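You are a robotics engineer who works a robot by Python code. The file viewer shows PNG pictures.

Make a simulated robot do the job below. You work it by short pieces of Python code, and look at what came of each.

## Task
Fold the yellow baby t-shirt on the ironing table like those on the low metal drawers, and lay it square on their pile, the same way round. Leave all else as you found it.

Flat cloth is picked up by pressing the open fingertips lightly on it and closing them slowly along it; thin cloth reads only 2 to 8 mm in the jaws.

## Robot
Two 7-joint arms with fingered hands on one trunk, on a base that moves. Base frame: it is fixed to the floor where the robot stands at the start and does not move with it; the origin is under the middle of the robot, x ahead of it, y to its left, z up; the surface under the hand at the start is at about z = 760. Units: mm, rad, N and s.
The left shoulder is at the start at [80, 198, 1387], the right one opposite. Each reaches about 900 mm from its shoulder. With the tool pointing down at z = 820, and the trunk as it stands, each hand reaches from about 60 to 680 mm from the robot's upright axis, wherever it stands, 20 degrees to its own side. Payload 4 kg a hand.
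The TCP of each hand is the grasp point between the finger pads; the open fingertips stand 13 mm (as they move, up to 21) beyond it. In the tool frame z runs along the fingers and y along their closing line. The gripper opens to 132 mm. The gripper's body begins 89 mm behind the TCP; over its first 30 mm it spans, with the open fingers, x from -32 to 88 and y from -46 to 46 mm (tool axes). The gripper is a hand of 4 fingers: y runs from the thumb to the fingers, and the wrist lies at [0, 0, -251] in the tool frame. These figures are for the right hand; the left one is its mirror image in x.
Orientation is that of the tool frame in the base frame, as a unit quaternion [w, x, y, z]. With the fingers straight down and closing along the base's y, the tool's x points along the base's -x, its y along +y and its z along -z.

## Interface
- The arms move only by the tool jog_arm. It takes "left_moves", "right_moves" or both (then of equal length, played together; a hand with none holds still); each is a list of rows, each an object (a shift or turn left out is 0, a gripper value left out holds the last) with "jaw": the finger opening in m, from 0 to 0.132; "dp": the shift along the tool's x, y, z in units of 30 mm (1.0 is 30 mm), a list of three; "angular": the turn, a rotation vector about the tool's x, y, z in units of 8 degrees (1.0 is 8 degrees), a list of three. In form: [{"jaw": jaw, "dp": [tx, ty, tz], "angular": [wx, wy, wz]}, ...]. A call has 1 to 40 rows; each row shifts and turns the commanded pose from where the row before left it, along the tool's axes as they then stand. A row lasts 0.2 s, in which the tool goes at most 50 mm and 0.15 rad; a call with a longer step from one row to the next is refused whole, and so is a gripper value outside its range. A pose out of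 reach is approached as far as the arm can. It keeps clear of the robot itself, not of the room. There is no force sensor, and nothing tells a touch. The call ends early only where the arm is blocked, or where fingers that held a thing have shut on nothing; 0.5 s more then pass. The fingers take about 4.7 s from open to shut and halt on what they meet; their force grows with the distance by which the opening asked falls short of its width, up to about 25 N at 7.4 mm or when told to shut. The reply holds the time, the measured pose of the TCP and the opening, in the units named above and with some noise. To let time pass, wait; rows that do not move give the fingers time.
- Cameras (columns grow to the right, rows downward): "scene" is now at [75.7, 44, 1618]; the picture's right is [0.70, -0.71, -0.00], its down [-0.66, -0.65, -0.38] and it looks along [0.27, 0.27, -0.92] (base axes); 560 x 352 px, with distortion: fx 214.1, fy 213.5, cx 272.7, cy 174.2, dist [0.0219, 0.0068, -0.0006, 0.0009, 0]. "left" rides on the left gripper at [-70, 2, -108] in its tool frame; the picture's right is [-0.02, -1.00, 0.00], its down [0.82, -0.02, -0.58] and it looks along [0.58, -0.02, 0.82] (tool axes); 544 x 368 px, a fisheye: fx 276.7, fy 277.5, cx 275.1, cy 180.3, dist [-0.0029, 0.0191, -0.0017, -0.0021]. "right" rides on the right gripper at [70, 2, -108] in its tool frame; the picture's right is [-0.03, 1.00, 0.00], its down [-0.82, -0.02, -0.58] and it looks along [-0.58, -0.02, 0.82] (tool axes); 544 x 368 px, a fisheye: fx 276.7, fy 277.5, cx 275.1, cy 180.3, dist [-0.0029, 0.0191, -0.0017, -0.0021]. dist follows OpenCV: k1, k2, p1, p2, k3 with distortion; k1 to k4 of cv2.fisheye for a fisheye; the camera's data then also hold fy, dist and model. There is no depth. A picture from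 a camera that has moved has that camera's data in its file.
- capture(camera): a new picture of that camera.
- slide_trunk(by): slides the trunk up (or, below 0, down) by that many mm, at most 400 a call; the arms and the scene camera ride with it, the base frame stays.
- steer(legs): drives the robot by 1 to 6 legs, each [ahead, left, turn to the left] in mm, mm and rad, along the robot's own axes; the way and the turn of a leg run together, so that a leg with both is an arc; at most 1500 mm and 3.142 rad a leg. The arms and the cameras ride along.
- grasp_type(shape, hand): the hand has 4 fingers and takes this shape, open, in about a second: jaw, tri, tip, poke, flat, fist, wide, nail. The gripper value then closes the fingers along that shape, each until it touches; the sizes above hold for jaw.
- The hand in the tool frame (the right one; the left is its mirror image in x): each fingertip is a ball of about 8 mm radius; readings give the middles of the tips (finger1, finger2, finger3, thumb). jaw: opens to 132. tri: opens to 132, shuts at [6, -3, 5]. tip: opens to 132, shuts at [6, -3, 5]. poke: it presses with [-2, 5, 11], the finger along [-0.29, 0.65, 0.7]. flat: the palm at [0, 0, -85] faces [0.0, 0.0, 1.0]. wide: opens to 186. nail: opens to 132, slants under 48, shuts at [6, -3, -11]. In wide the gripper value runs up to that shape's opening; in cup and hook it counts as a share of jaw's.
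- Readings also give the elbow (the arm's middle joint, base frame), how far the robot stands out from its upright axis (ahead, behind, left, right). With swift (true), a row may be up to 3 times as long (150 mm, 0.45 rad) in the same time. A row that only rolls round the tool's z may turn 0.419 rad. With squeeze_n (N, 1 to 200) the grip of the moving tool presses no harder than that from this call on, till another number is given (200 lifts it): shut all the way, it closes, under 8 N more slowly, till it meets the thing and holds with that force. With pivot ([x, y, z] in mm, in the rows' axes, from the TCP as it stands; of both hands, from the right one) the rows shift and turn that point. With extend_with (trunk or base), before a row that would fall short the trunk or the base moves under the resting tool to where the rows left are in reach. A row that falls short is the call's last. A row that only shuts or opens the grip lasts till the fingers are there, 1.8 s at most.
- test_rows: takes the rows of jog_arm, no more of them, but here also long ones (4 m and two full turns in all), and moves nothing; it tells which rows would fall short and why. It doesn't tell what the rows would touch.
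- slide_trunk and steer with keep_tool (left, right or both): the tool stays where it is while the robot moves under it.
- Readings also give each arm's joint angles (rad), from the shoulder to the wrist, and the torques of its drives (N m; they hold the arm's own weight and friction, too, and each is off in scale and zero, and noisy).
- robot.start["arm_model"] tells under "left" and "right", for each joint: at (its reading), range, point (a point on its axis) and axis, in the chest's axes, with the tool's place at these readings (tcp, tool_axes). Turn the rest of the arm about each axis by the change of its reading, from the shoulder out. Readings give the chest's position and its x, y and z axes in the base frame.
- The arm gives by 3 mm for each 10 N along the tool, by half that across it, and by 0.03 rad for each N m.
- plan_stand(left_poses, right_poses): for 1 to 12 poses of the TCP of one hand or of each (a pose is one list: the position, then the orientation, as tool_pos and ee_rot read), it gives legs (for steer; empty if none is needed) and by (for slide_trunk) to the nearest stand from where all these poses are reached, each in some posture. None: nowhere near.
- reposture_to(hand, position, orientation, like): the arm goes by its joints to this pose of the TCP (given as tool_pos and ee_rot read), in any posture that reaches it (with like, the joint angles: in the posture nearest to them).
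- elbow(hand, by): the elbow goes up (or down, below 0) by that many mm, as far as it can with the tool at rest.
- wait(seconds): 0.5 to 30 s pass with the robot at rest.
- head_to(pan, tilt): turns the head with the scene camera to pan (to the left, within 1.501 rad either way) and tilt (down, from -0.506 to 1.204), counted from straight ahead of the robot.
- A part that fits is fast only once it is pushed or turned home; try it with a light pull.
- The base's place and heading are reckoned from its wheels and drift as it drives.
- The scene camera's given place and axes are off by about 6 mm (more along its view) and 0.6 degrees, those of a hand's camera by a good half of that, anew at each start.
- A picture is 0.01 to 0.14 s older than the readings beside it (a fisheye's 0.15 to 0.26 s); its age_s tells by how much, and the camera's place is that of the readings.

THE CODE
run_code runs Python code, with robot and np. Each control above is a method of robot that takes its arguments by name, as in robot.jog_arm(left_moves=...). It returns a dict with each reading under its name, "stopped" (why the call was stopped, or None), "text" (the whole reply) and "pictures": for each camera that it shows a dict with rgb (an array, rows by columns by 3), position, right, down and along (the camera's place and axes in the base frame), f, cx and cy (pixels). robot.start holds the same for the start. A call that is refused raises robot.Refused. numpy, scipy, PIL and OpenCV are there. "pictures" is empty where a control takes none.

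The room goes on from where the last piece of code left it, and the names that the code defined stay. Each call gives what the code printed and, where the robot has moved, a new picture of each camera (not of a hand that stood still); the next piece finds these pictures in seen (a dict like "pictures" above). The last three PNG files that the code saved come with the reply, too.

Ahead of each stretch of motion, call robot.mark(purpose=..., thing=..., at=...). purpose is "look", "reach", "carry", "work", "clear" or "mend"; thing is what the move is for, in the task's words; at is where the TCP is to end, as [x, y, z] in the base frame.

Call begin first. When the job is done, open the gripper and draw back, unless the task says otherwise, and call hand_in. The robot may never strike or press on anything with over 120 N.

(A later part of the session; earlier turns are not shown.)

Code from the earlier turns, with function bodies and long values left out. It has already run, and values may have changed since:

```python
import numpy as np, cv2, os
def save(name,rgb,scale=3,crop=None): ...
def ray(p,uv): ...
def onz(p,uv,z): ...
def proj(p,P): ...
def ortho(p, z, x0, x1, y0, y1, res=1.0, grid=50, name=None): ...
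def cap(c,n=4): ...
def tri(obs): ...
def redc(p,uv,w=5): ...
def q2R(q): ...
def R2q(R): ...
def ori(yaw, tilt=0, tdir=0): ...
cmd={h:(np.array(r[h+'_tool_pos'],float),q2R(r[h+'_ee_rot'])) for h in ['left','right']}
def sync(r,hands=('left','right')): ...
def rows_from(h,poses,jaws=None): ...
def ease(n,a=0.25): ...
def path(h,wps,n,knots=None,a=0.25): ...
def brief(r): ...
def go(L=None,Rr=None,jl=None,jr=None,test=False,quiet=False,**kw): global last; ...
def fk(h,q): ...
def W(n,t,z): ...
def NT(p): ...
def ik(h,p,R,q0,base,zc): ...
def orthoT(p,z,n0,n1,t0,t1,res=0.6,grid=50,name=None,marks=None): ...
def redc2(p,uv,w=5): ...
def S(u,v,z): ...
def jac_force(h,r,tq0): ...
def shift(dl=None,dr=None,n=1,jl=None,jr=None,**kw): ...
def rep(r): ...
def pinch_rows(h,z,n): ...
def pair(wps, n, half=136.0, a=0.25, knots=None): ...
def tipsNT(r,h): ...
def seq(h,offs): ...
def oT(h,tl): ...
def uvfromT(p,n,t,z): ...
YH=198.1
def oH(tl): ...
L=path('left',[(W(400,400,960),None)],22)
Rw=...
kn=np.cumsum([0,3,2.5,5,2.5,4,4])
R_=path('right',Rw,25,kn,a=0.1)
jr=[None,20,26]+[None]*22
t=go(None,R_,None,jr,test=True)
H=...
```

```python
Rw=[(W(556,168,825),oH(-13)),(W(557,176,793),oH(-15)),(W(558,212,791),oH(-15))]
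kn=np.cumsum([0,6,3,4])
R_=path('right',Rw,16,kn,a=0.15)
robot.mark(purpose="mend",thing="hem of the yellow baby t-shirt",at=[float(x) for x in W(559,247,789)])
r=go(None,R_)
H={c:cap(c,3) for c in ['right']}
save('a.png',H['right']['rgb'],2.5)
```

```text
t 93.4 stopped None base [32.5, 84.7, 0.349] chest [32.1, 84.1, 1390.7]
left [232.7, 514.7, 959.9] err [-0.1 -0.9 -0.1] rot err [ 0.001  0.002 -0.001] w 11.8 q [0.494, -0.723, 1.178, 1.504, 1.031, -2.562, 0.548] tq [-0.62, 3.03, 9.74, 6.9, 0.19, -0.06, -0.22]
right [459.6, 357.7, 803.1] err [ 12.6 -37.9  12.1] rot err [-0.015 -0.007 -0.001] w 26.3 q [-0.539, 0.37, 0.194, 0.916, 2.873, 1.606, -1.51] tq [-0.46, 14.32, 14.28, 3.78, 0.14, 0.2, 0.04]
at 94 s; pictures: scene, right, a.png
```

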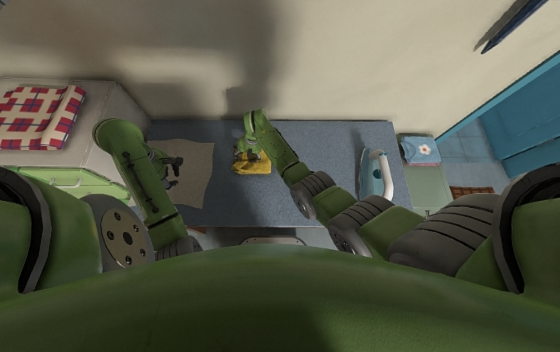

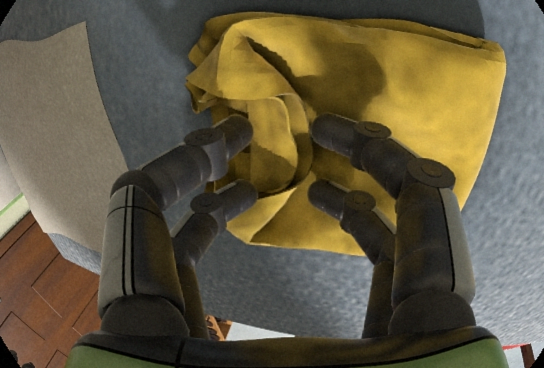

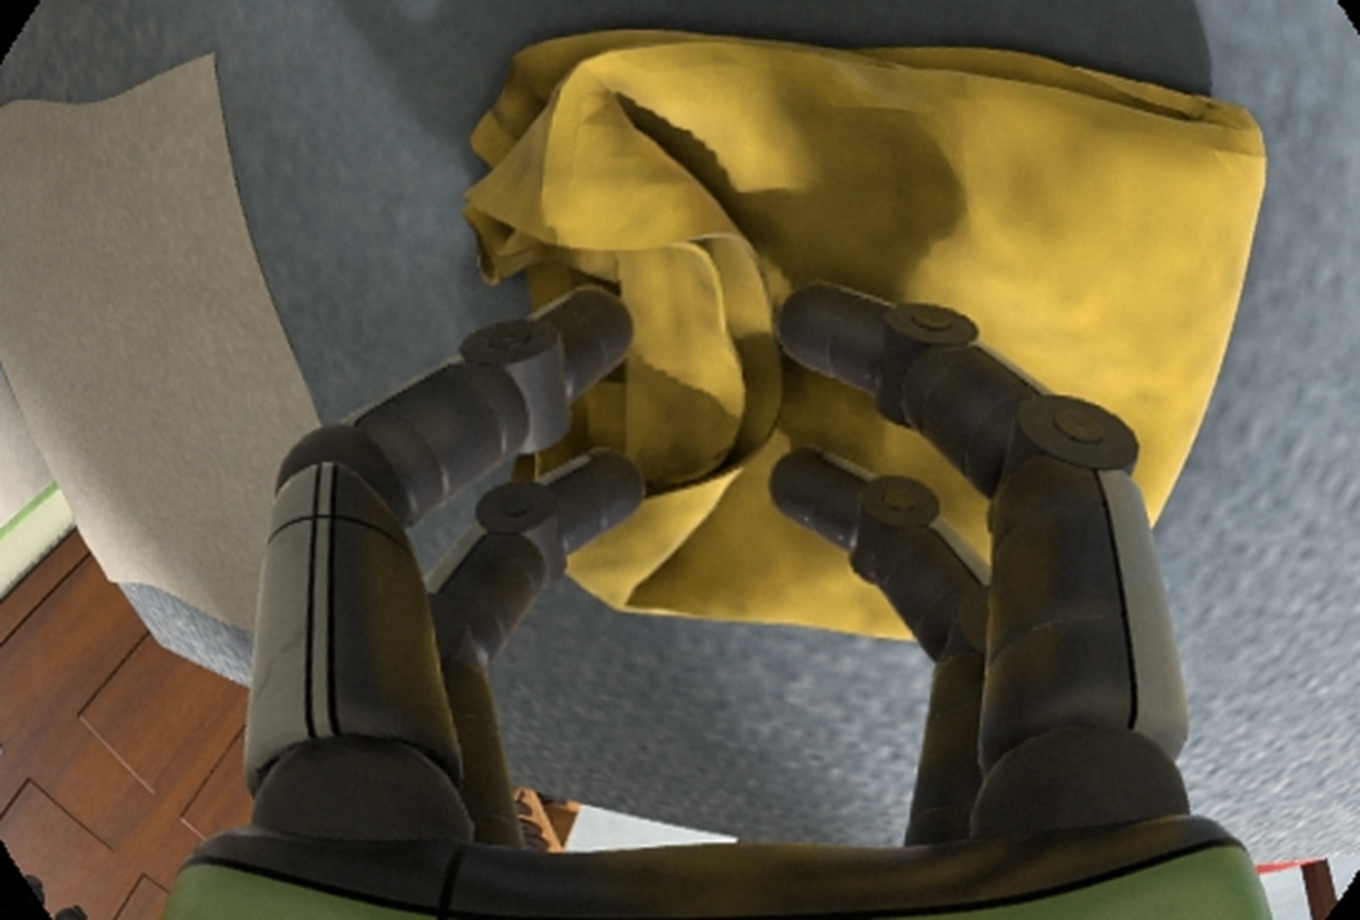

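```python
print(r['text'][:500])
sync(r,['right'])
print(NT(cmd['right'][0]),tipsNT(r,'right').round(1))
for tl in [-10,-7,-4]:
    Rw=[(W(557,176,790),oH(tl)),(W(558,212,788.5),oH(tl)),(W(559,248,787),oH(tl))]
    R_=path('right',Rw,14,np.cumsum([0,3,4,4]),a=0.15)
    t=go(None,R_,test=True)
```

```text
clock: 93.4
left_tool_pos: [232.7, 514.7, 959.9]
left_ee_rot: [-0.001, 0.569, 0.822, 0.0]
left_width: 11.8
left_shape: jaw
left_fingertips: [[-17.9, 14.2, 5.4], [18.1, 13.2, 4.9], [18.0, -13.5, 5.2], [-17.8, -14.3, 5.0]]
left_joint angles: [0.494, -0.723, 1.178, 1.504, 1.031, -2.562, 0.548]
left_joint torques: [-0.62, 3.03, 9.74, 6.9, 0.19, -0.06, -0.22]
left_elbow: [35.0, 291.0, 1130.0]
right_tool_pos: [459.6, 357.7, 803.1]
right_ee_rot: [-0.121, 0.98, 0.156, -0.018]
right_width: 26.3
right_sha
[556.36802819 172.15129163] [[573.2 152.5 792.9]
 [536.5 153.7 792.6]
 [539.1 194.6 803.3]
 [575.2 192.7 803.3]]
right_moves 14 max step 10.0 max turn 0.021
right hand would fall short: row 11, 12, 14 (row 11: joint 5 at its end (1 is at the shoulder); short by 9.0 mm and 0.0 rad; another posture of the arm reaches the last pose; with extend_with the robot looks for a place from which the rows are in reach)
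right fingertips at the last pose, as now bent (base frame): [[459.0, 417.0, 779.0], [424.0, 405.0, 779.0], [411.0, 445.0, 786.0], [446.0, 456.0, 786.0]]
right_moves 14 max step 10.0 max turn 0.037
right hand would fall short: row 13 (row 13: joint 5 at its end (1 is at the shoulder); short by 8.0 mm and 0.0 rad; the last pose is in reach with the trunk moved by -150.0 mm; with extend_with the robot looks for a place from which the rows are in reach)
right fingertips at the last pose, as now bent (base frame): [[459.0, 416.0, 780.0], [425.0, 405.0, 780.0], [412.0, 444.0, 785.0], [446.0, 456.0, 785.0]]
right_moves 14 max step 10.0 max turn 0.053
right hand would fall short: row 12, 13 (row 12: joint 5 at its end (1 is at the shoulder); short by 9.0 mm and 0.0 rad; the last pose is in reach with the trunk moved by -150.0 mm; with extend_with the robot looks for a place from which the rows are in reach)
right fingertips at the last pose, as now bent (base frame): [[459.0, 416.0, 781.0], [425.0, 404.0, 781.0], [412.0, 444.0, 784.0], [446.0, 455.0, 784.0]]
at 94 s; pictures: scene
```

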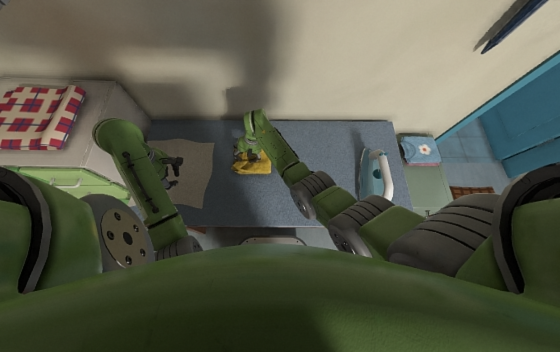

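```python
Rw=[(W(557,176,789.5),oH(-7)),(W(558,208,788),oH(-6)),(W(559,235,786.5),oH(-4))]
R_=path('right',Rw,14,np.cumsum([0,3,4,3.5]),a=0.15)
t=go(None,R_,test=True)
if 'every row is in reach' in t['text']:
    robot.mark(purpose="mend",thing="hem of the yellow baby t-shirt",at=[float(x) for x in Rw[-1][0]])
    r=go(None,R_)
    H={c:cap(c,3) for c in ['right']}
    save('a.png',H['right']['rgb'],2.5)
```

```text
right_moves 14 max step 8.5 max turn 0.035
every row is in reach
right fingertips at the last pose, as now bent (base frame): [[463.0, 404.0, 780.0], [429.0, 393.0, 780.0], [416.0, 432.0, 783.0], [450.0, 444.0, 783.0]]
t 97.1 stopped None base [32.5, 84.7, 0.349] chest [32.0, 84.3, 1390.8]
left [232.6, 514.5, 960.0] err [-0.2 -1.1  0. ] rot err [ 0.001  0.002 -0.001] w 11.8 q [0.492, -0.723, 1.178, 1.504, 1.031, -2.562, 0.55] tq [-0.35, 3.63, 9.73, 6.62, 0.2, -0.08, -0.25]
right [439.7, 414.3, 787.8] err [-0.1 -3.1  1.3] rot err [ 0.004 -0.003  0.001] w 25.5 q [-0.7, 0.991, -0.178, 0.288, 2.859, 1.234, -1.206] tq [-1.03, 18.57, 13.02, 3.21, 0.21, 0.28, 0.06]
at 97 s; pictures: scene, right, a.png
```

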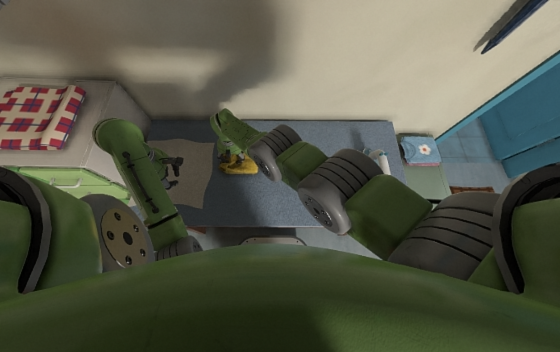

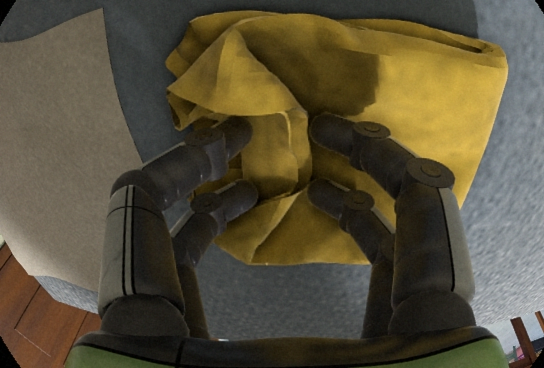

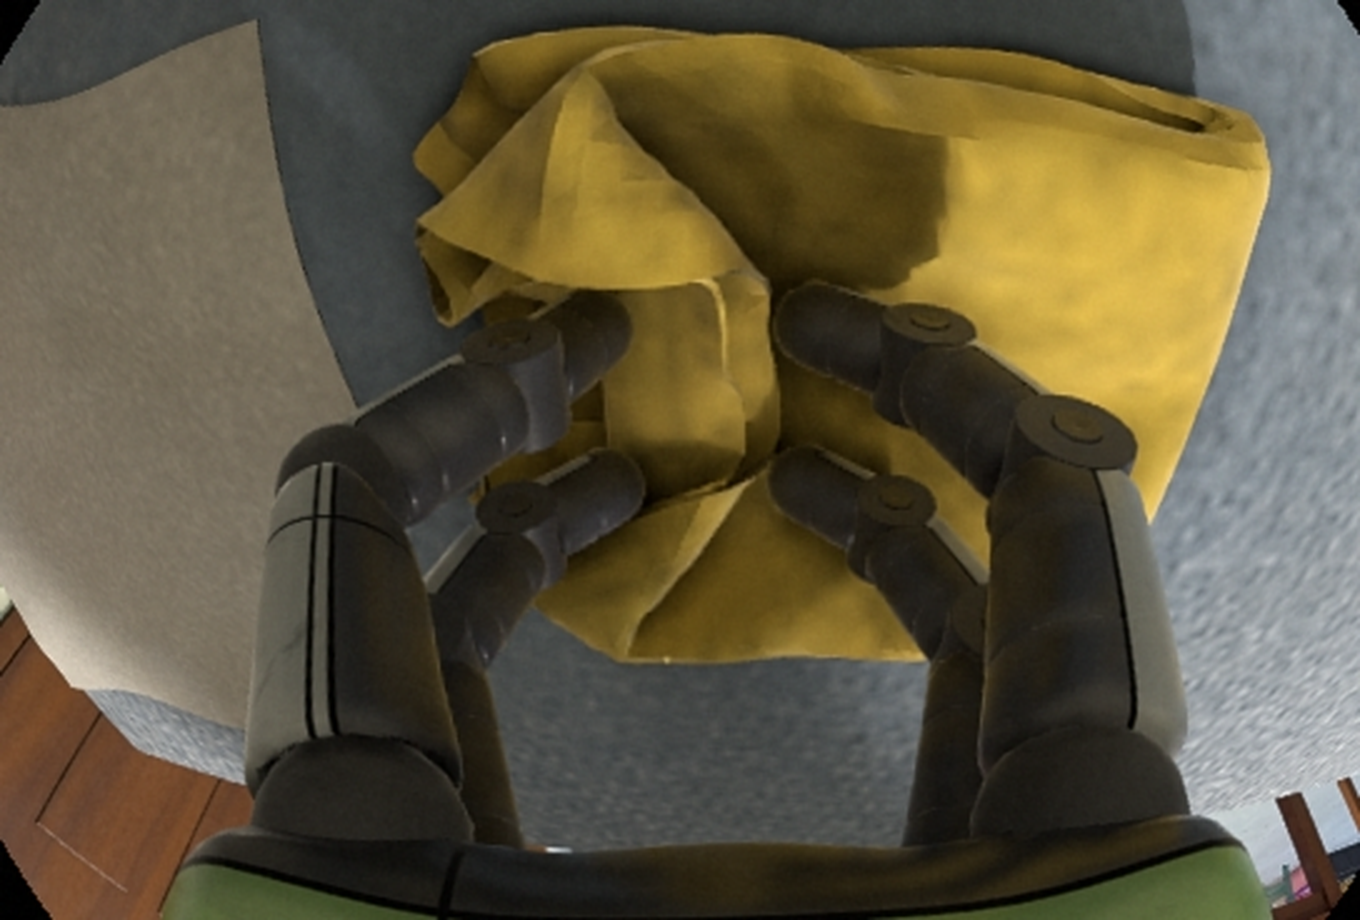

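```python
Rw=[(W(558,178,787),oH(-5)),(W(558,172,800),oH(-6)),(W(559,153,802),oH(-7))]
R_=path('right',Rw,14,np.cumsum([0,7,2.5,3]),a=0.15)
jr=[None]*11+[12,None,None]
t=go(None,R_,None,jr,test=True)
if 'every row is in reach' in t['text']:
    robot.mark(purpose="mend",thing="hem of the yellow baby t-shirt",at=[float(x) for x in Rw[-1][0]])
    r=go(None,R_,None,jr)
    H={c:cap(c,3) for c in ['right']}
    print(tipsNT(r,'right').round(1))
    save('a.png',H['right']['rgb'],2.5); orthoT(H['right'],777,460,650,40,260,0.22,grid=20,name='b.png',marks=tipsNT(r,'right').tolist())
```

```text
right_moves 14 max step 10.9 max turn 0.007
every row is in reach
right fingertips at the last pose, as now bent (base frame): [[492.0, 326.0, 796.0], [458.0, 313.0, 795.0], [445.0, 353.0, 801.0], [479.0, 364.0, 801.0]]
t 100.4 stopped None base [32.5, 84.7, 0.349] chest [32.2, 84.1, 1394.7]
left [232.7, 514.7, 959.9] err [-0.1 -0.9 -0.1] rot err [ 0.001  0.002 -0.001] w 11.8 q [0.494, -0.714, 1.159, 1.508, 1.019, -2.548, 0.538] tq [-0.59, 3.16, 9.69, 7.02, 0.14, -0.05, -0.23]
right [468.5, 337.9, 803.0] err [-0.3 -2.8  1. ] rot err [-0.    -0.001  0.002] w 11.5 q [-0.552, 0.475, 0.014, 1.0, 2.724, 1.705, -1.518] tq [-0.64, 14.92, 13.35, 3.65, 0.04, 0.17, 0.08]
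[[575.4 142.6 799.3]
 [539.1 143.8 799.4]
 [540.  159.6 801.5]
 [576.7 161.  800.5]]
at 101 s; pictures: scene, right, a.png, b.png
```

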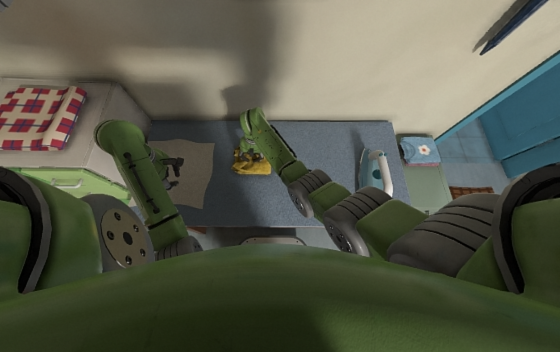

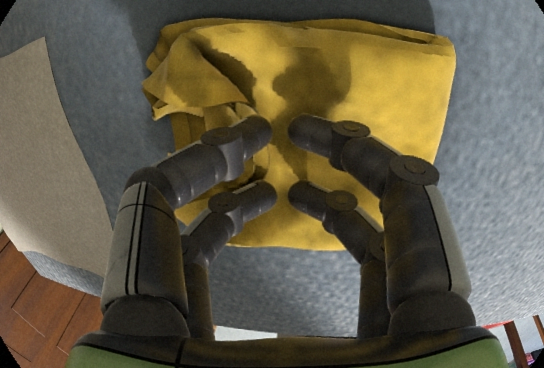

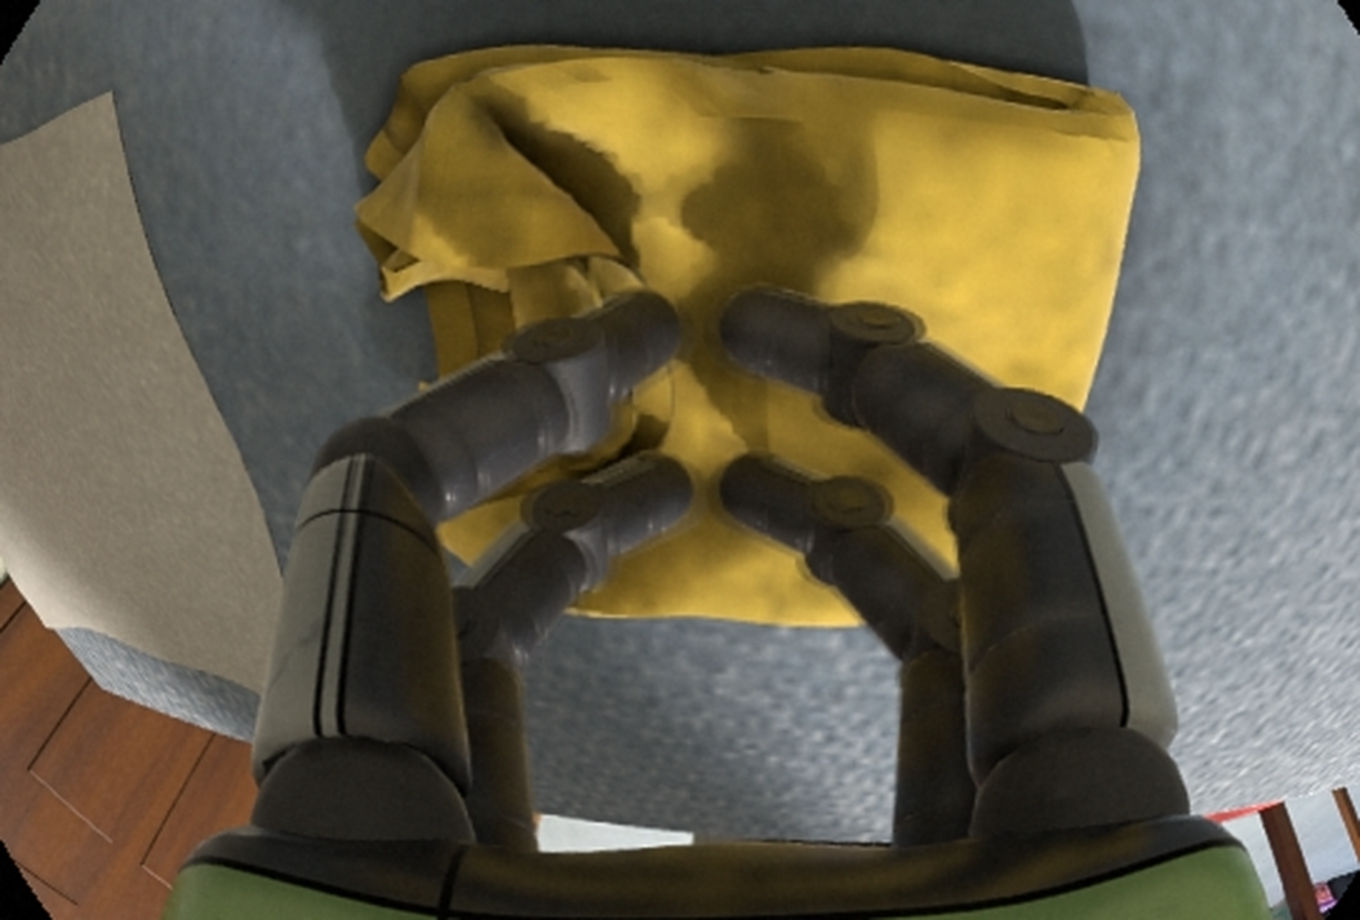

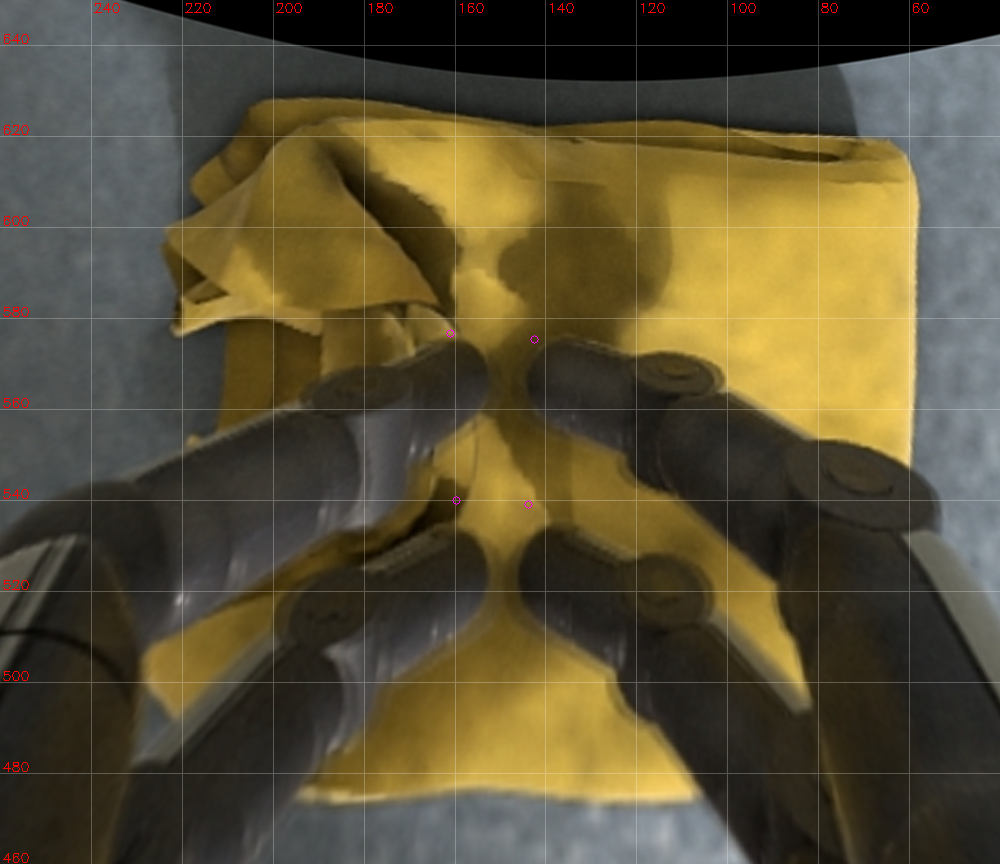

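```python
ps=[(W(559,156,795),oH(-7)),(W(559,157,787),oH(-7)),(W(559,157,783),oH(-7)),(W(559,157,783),oH(-7))]
js=[None]*4
for k in range(1,10):
    w=12+6*k; tl=-np.degrees(np.arcsin(3.6/(w+16)))
    ps.append((W(559,157+3*k,783),oH(tl))); js.append(w)
robot.mark(purpose="mend",thing="hem of the yellow baby t-shirt",at=[float(x) for x in ps[-1][0]])
t=go(None,ps,None,js,test=True)
if 'every row is in reach' in t['text']:
    r=go(None,ps,None,js)
    print(tipsNT(r,'right').round(1))
    H={c:cap(c,1) for c in ['right','right','right']}
    H={c:cap(c,3) for c in ['right']}
    save('a.png',H['right']['rgb'],2.5)
```

```text
right_moves 13 max step 8.1 max turn 0.016
every row is in reach
right fingertips at the last pose, as now bent (base frame): [[479.0, 361.0, 779.0], [445.0, 350.0, 778.0], [437.0, 375.0, 779.0], [471.0, 387.0, 780.0]]
t 103.8 stopped None base [32.5, 84.7, 0.349] chest [31.8, 84.5, 1387.2]
left [232.6, 514.8, 959.8] err [-0.2 -0.8 -0.2] rot err [ 0.001  0.002 -0.001] w 11.8 q [0.492, -0.73, 1.194, 1.499, 1.042, -2.576, 0.56] tq [-0.53, 2.69, 9.98, 7.13, 0.2, -0.07, -0.23]
right [458.5, 368.8, 785.3] err [ 0.6 -0.9  2.3] rot err [ 0.002 -0.011  0.005] w 69.6 q [-0.637, 0.66, -0.07, 0.777, 2.7, 1.585, -1.379] tq [0.05, 14.51, 11.03, 2.49, 0.02, 0.22, 0.16]
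[[575.7 136.  779. ]
 [539.7 136.8 777.7]
 [542.5 224.3 782.1]
 [578.6 223.5 782.7]]
at 105 s; pictures: scene, right, a.png
```

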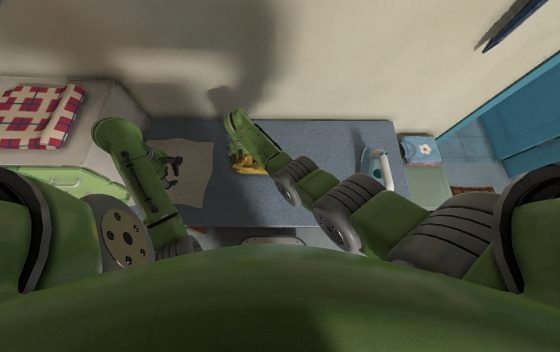

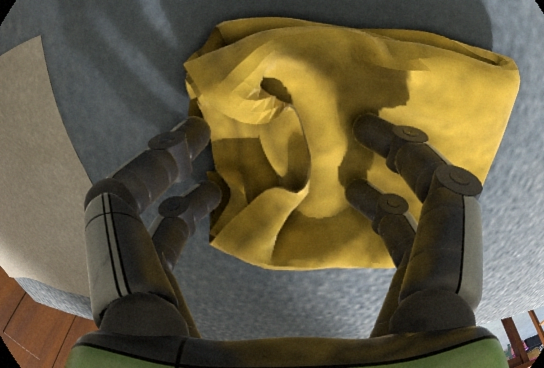

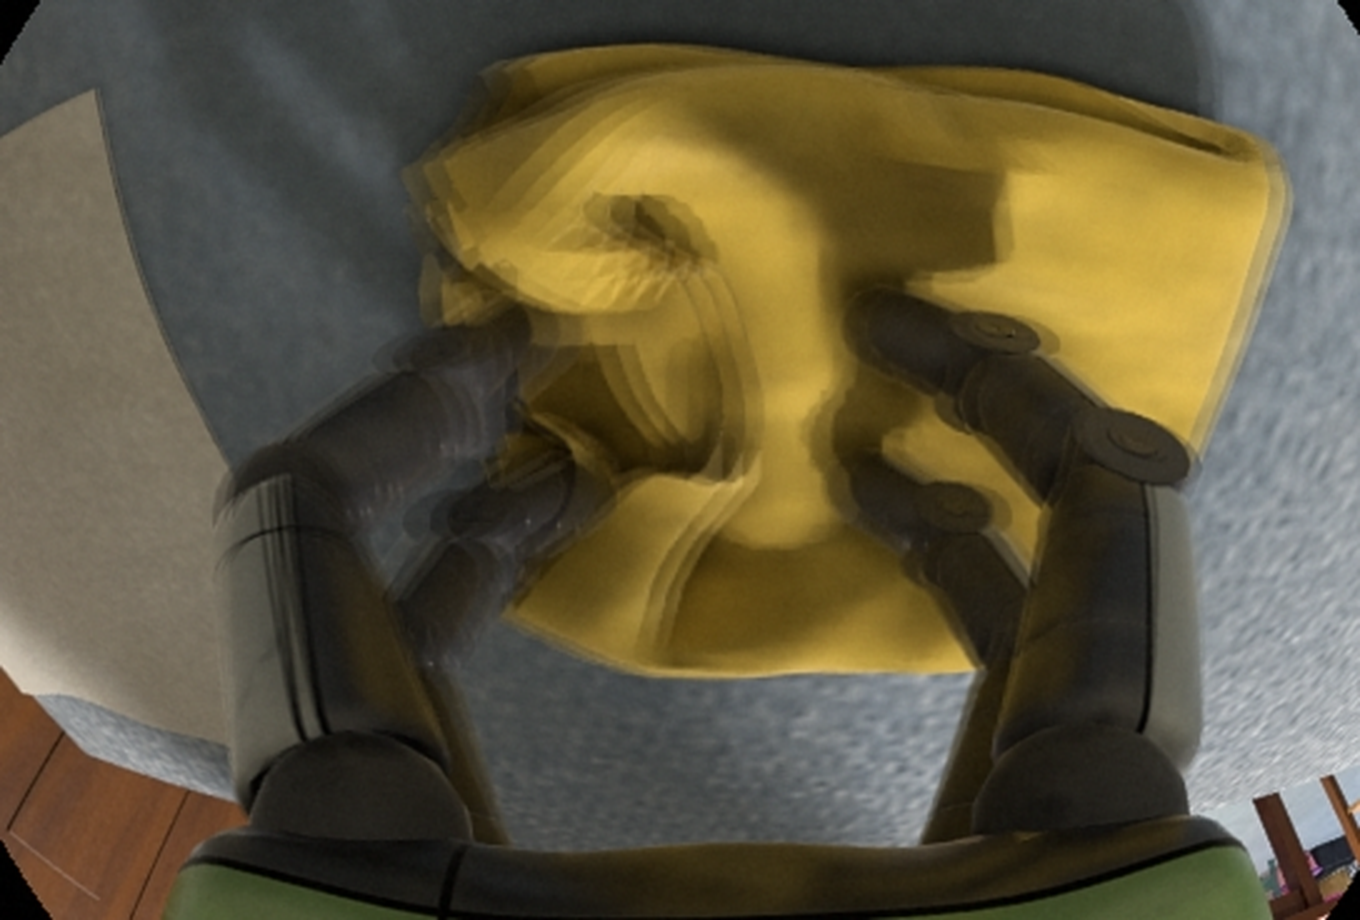

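```python
H={c:cap(c,4) for c in ['right','scene']}
save('a.png',H['right']['rgb'],4,(130,0,430,290)); orthoT(H['right'],777,460,650,40,260,0.22,grid=20,name='b.png',marks=tipsNT(r,'right').tolist())
orthoT(H['scene'],772,440,680,0,300,0.3,name='c.png');
```

```text
at 105 s; pictures: a.png, b.png, c.png
```

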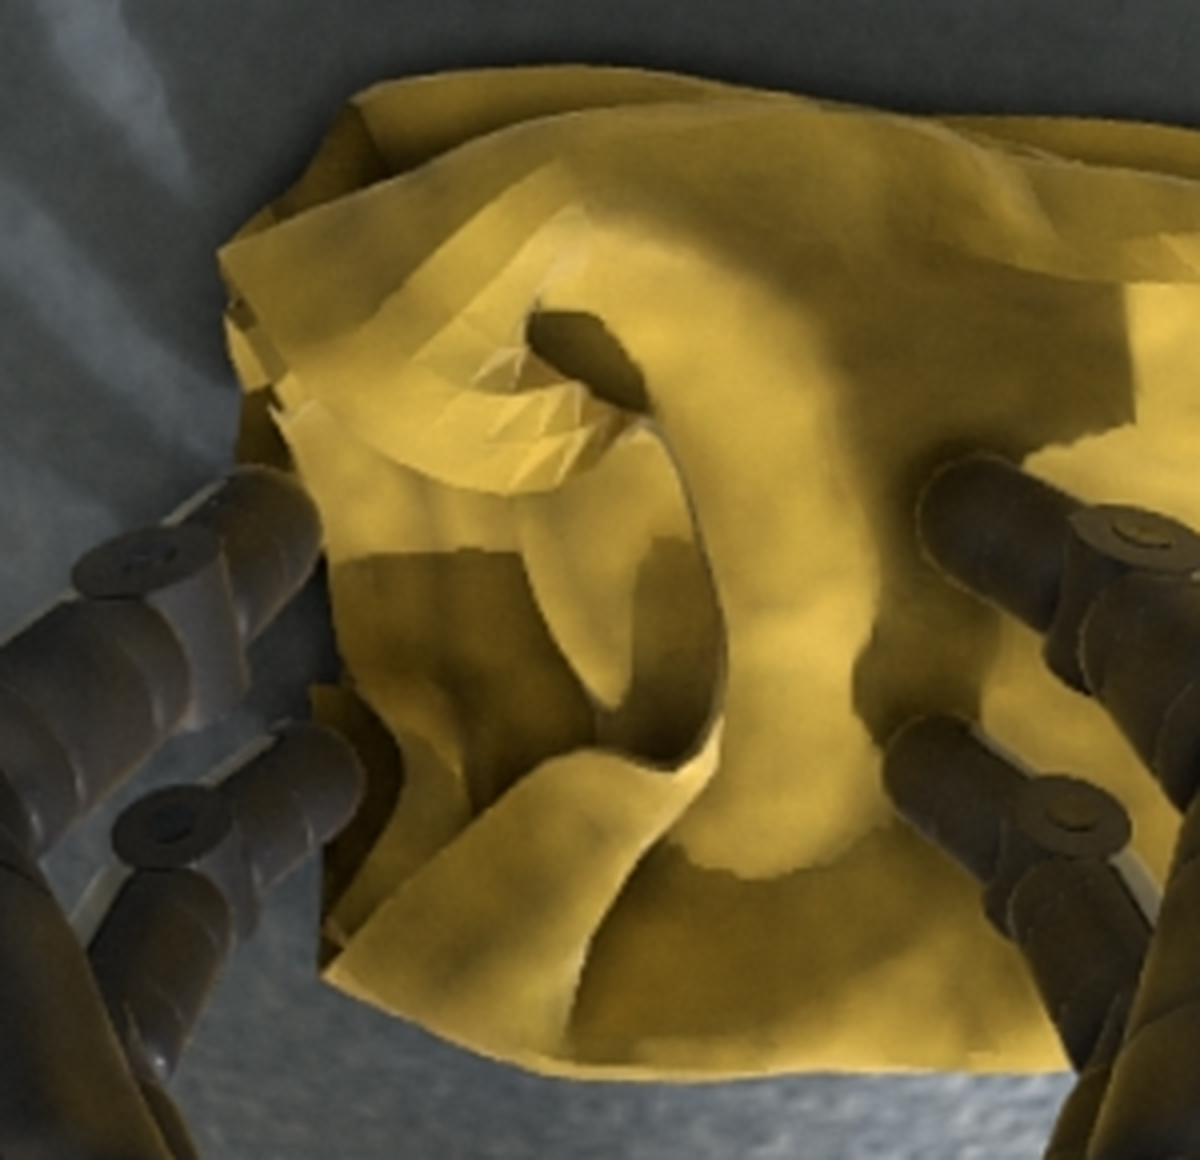

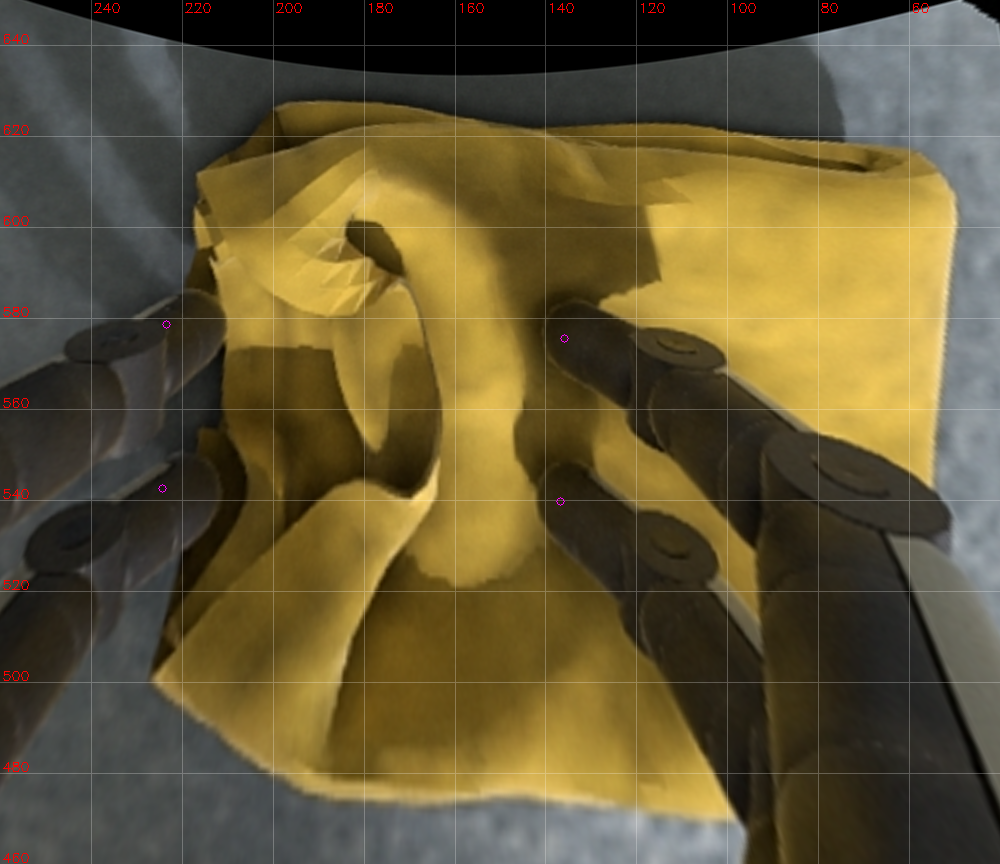

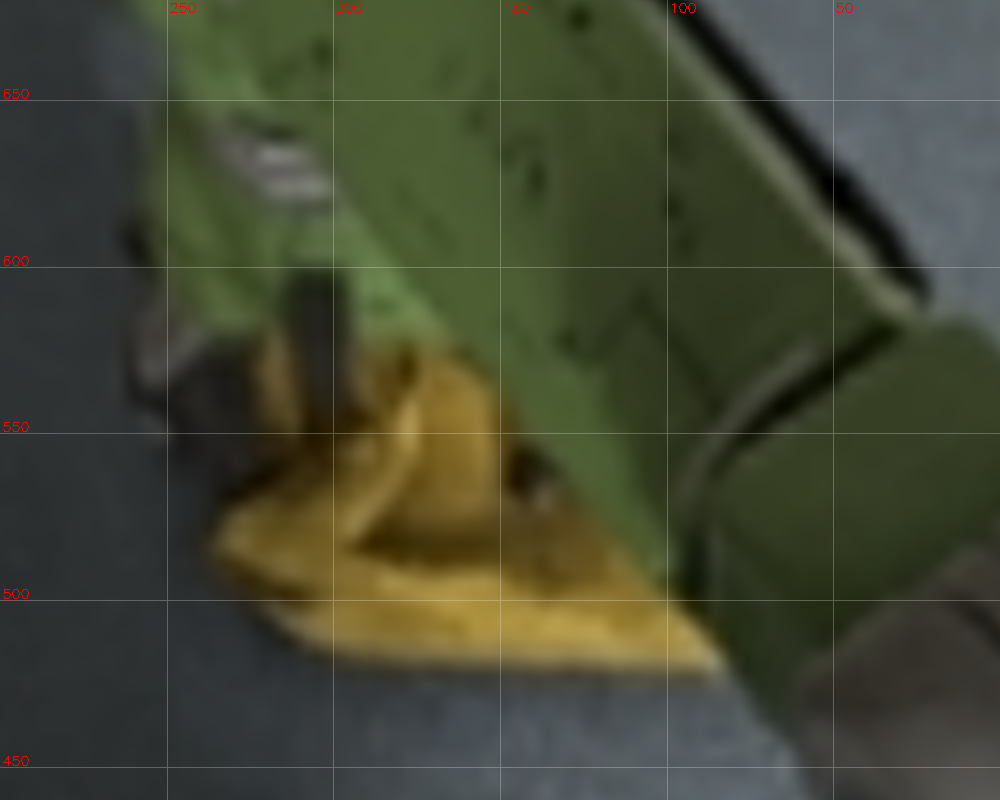

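```python
ps=path('right',[(W(560,182,806),oH(-3)),(W(563,162,810),oH(-6)),(W(563,154,800),oH(-6)),(W(563,154,783),oH(-6))],15,np.cumsum([0,3,7,2.5,3]),a=0.12)
js=[None,None,12]+[None]*12
for k in range(1,11):
    w=12+6*k; tl=-np.degrees(np.arcsin(2.8/(w+16)))
    ps.append((W(563,154+3*k,783),oH(tl))); js.append(w)
ps+=[ps[-1]]*2; js+=[None]*2
robot.mark(purpose="mend",thing="hem of the yellow baby t-shirt",at=[float(x) for x in ps[-1][0]])
t=go(None,ps,None,js,test=True)
if 'every row is in reach' in t['text']:
    r=go(None,ps,None,js)
    print(tipsNT(r,'right').round(1))
    import time; time.sleep(0.6)
    H={c:cap(c,3) for c in ['right']}
    save('a.png',H['right']['rgb'],4,(130,0,430,290)); orthoT(H['right'],777,460,650,40,260,0.22,grid=20,name='b.png',marks=tipsNT(r,'right').tolist())
```

```text
right_moves 27 max step 9.8 max turn 0.022
every row is in reach
right fingertips at the last pose, as now bent (base frame): [[493.0, 333.0, 778.0], [459.0, 322.0, 777.0], [432.0, 403.0, 779.0], [467.0, 414.0, 779.0]]
t 111.0 stopped None base [32.5, 84.7, 0.348] chest [31.9, 83.9, 1387.3]
left [232.6, 514.4, 960.0] err [-0.2 -1.2  0. ] rot err [ 0.001  0.002 -0.001] w 11.8 q [0.492, -0.73, 1.194, 1.501, 1.042, -2.576, 0.56] tq [-0.29, 3.66, 9.67, 6.75, 0.18, -0.04, -0.26]
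right [463.0, 368.6, 784.5] err [ 1.4 -2.5  1.5] rot err [-0.004 -0.008  0.007] w 73.6 q [-0.635, 0.702, -0.079, 0.712, 2.7, 1.56, -1.372] tq [-0.79, 16.36, 12.08, 3.09, 0.32, 0.16, 0.07]
[[579.9 134.1 778.9]
 [543.9 134.9 777.8]
 [547.3 224.6 780.8]
 [582.3 224.7 781.2]]
at 112 s; pictures: scene, right, a.png, b.png
```

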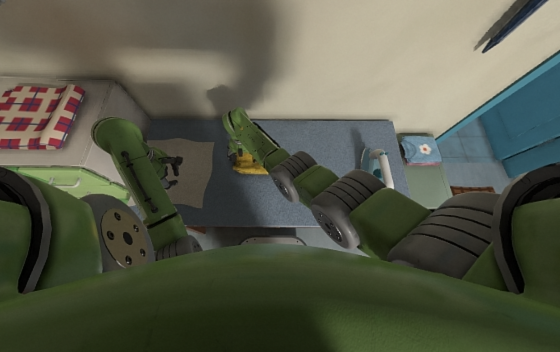

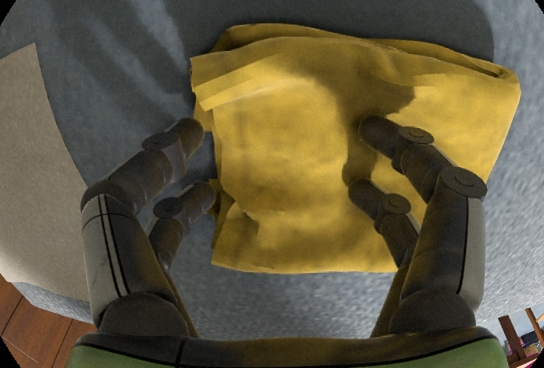

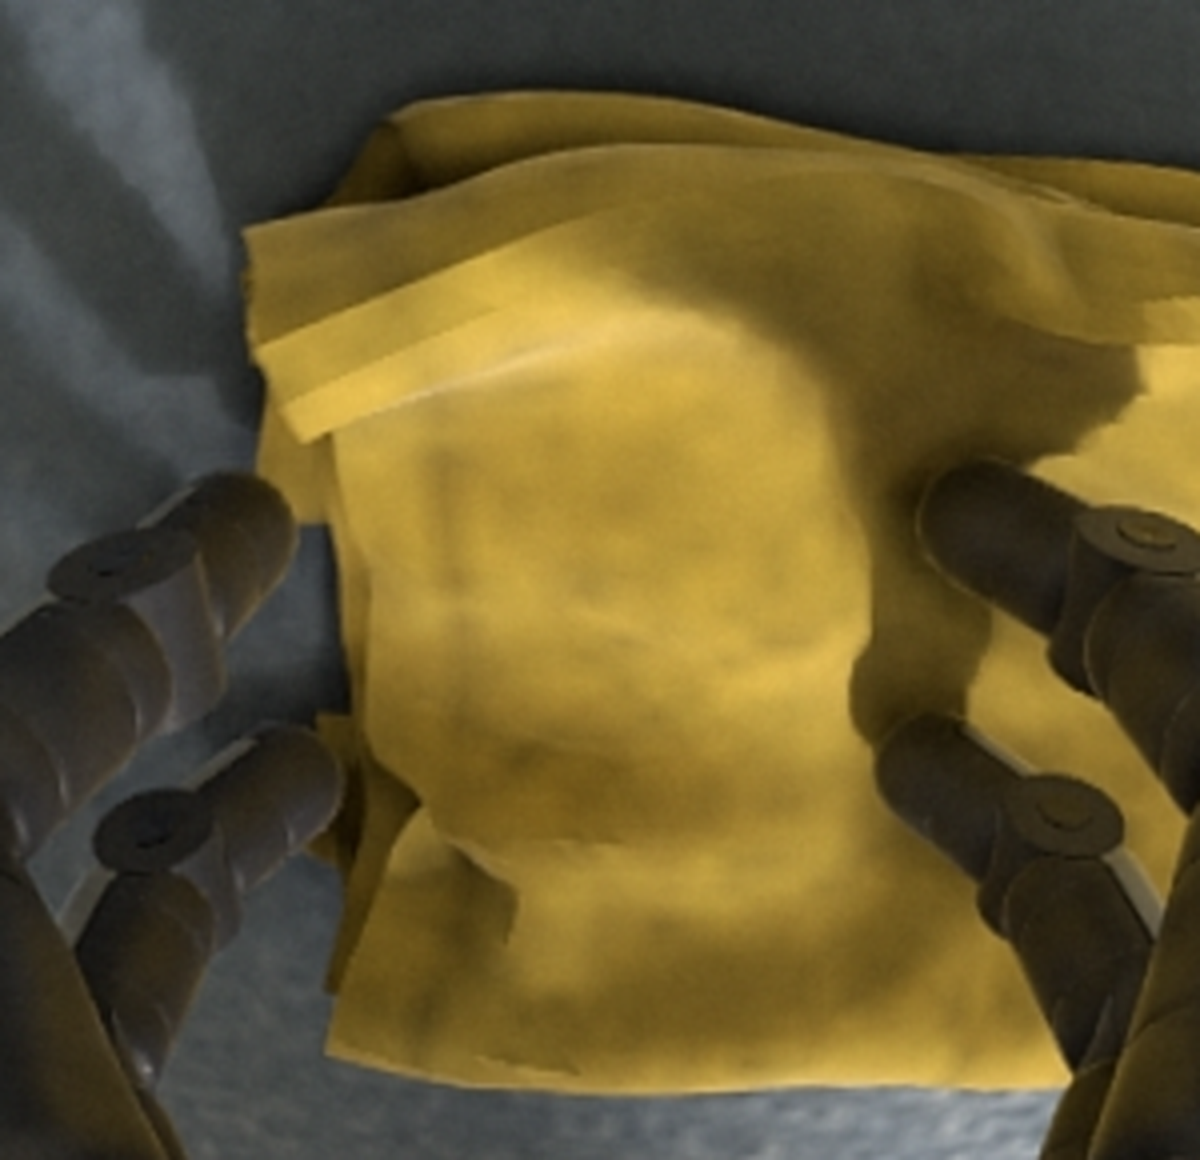

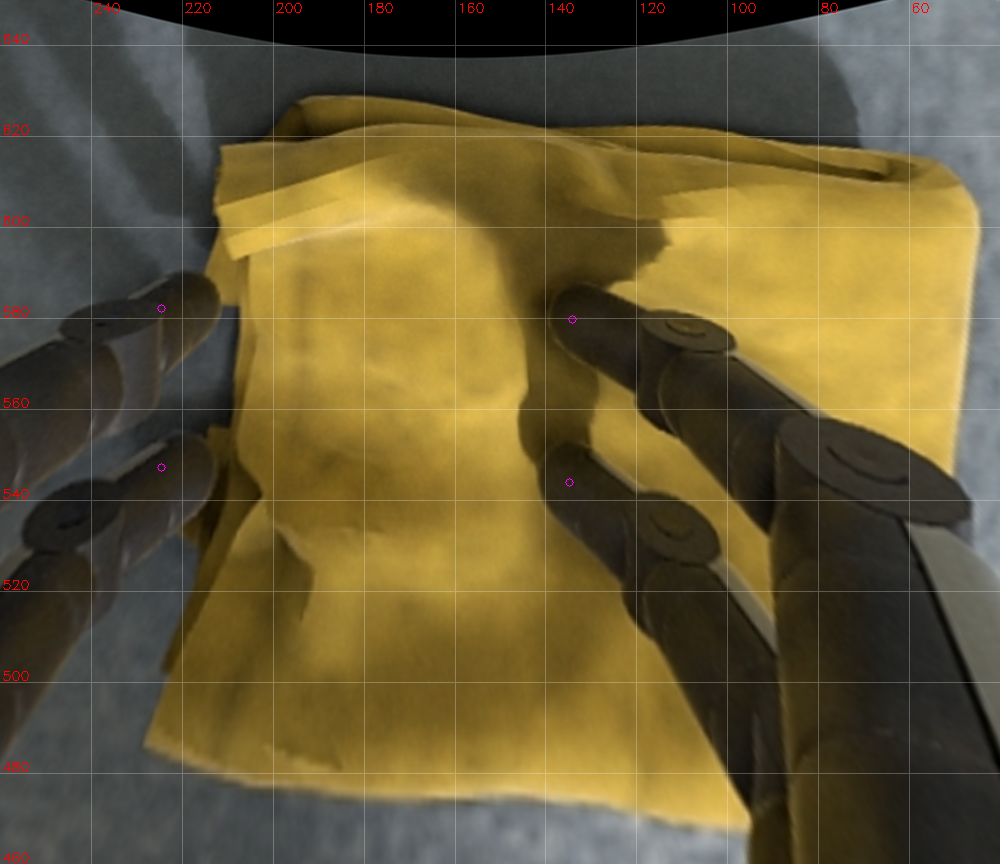

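```python
ps=path('right',[(W(562,182,812),oH(-3)),(W(556,120,832),oH(-6)),(W(550,62,812),oH(-10))],15,np.cumsum([0,3,5,5]),a=0.2)
js=[None,None,None,30]+[None]*11
robot.mark(purpose="reach",thing="folded yellow baby t-shirt",at=[float(x) for x in W(550,61,778)])
t=go(None,ps,None,js,test=True)
if 'every row is in reach' in t['text']:
    r=go(None,ps,None,js)
    time.sleep(0.5)
    print(tipsNT(r,'right').round(1))
    H={c:cap(c,3) for c in ['right','scene']}
    save('a.png',H['right']['rgb'],2.5); orthoT(H['right'],772,460,650,10,250,0.22,grid=20,name='b.png',marks=tipsNT(r,'right').tolist()); orthoT(H['scene'],772,440,680,0,300,0.3,name='c.png');
```

```text
right_moves 15 max step 17.1 max turn 0.015
every row is in reach
right fingertips at the last pose, as now bent (base frame): [[524.0, 216.0, 799.0], [489.0, 206.0, 800.0], [463.0, 286.0, 815.0], [497.0, 298.0, 816.0]]
t 115.7 stopped None base [32.5, 84.7, 0.349] chest [32.1, 83.6, 1387.3]
left [232.8, 514.4, 960.0] err [ 0.  -1.2  0. ] rot err [ 0.001  0.002 -0.001] w 11.8 q [0.494, -0.728, 1.194, 1.499, 1.042, -2.576, 0.559] tq [-0.7, 3.11, 9.77, 7.01, 0.16, -0.04, -0.23]
right [493.9, 250.5, 812.4] err [ 1.3 -1.9  0.4] rot err [ 0.002 -0.003  0.002] w 29.6 q [-0.356, 0.213, 0.159, 1.255, 2.7, 1.888, -1.785] tq [-0.65, 11.48, 12.82, 3.93, 0.28, 0.2, -0.02]
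[[567.7  36.5 803.8]
 [531.7  38.5 803.6]
 [533.7  84.1 810.7]
 [570.   81.6 811.8]]
at 116 s; pictures: scene, right, a.png, b.png, c.png
```

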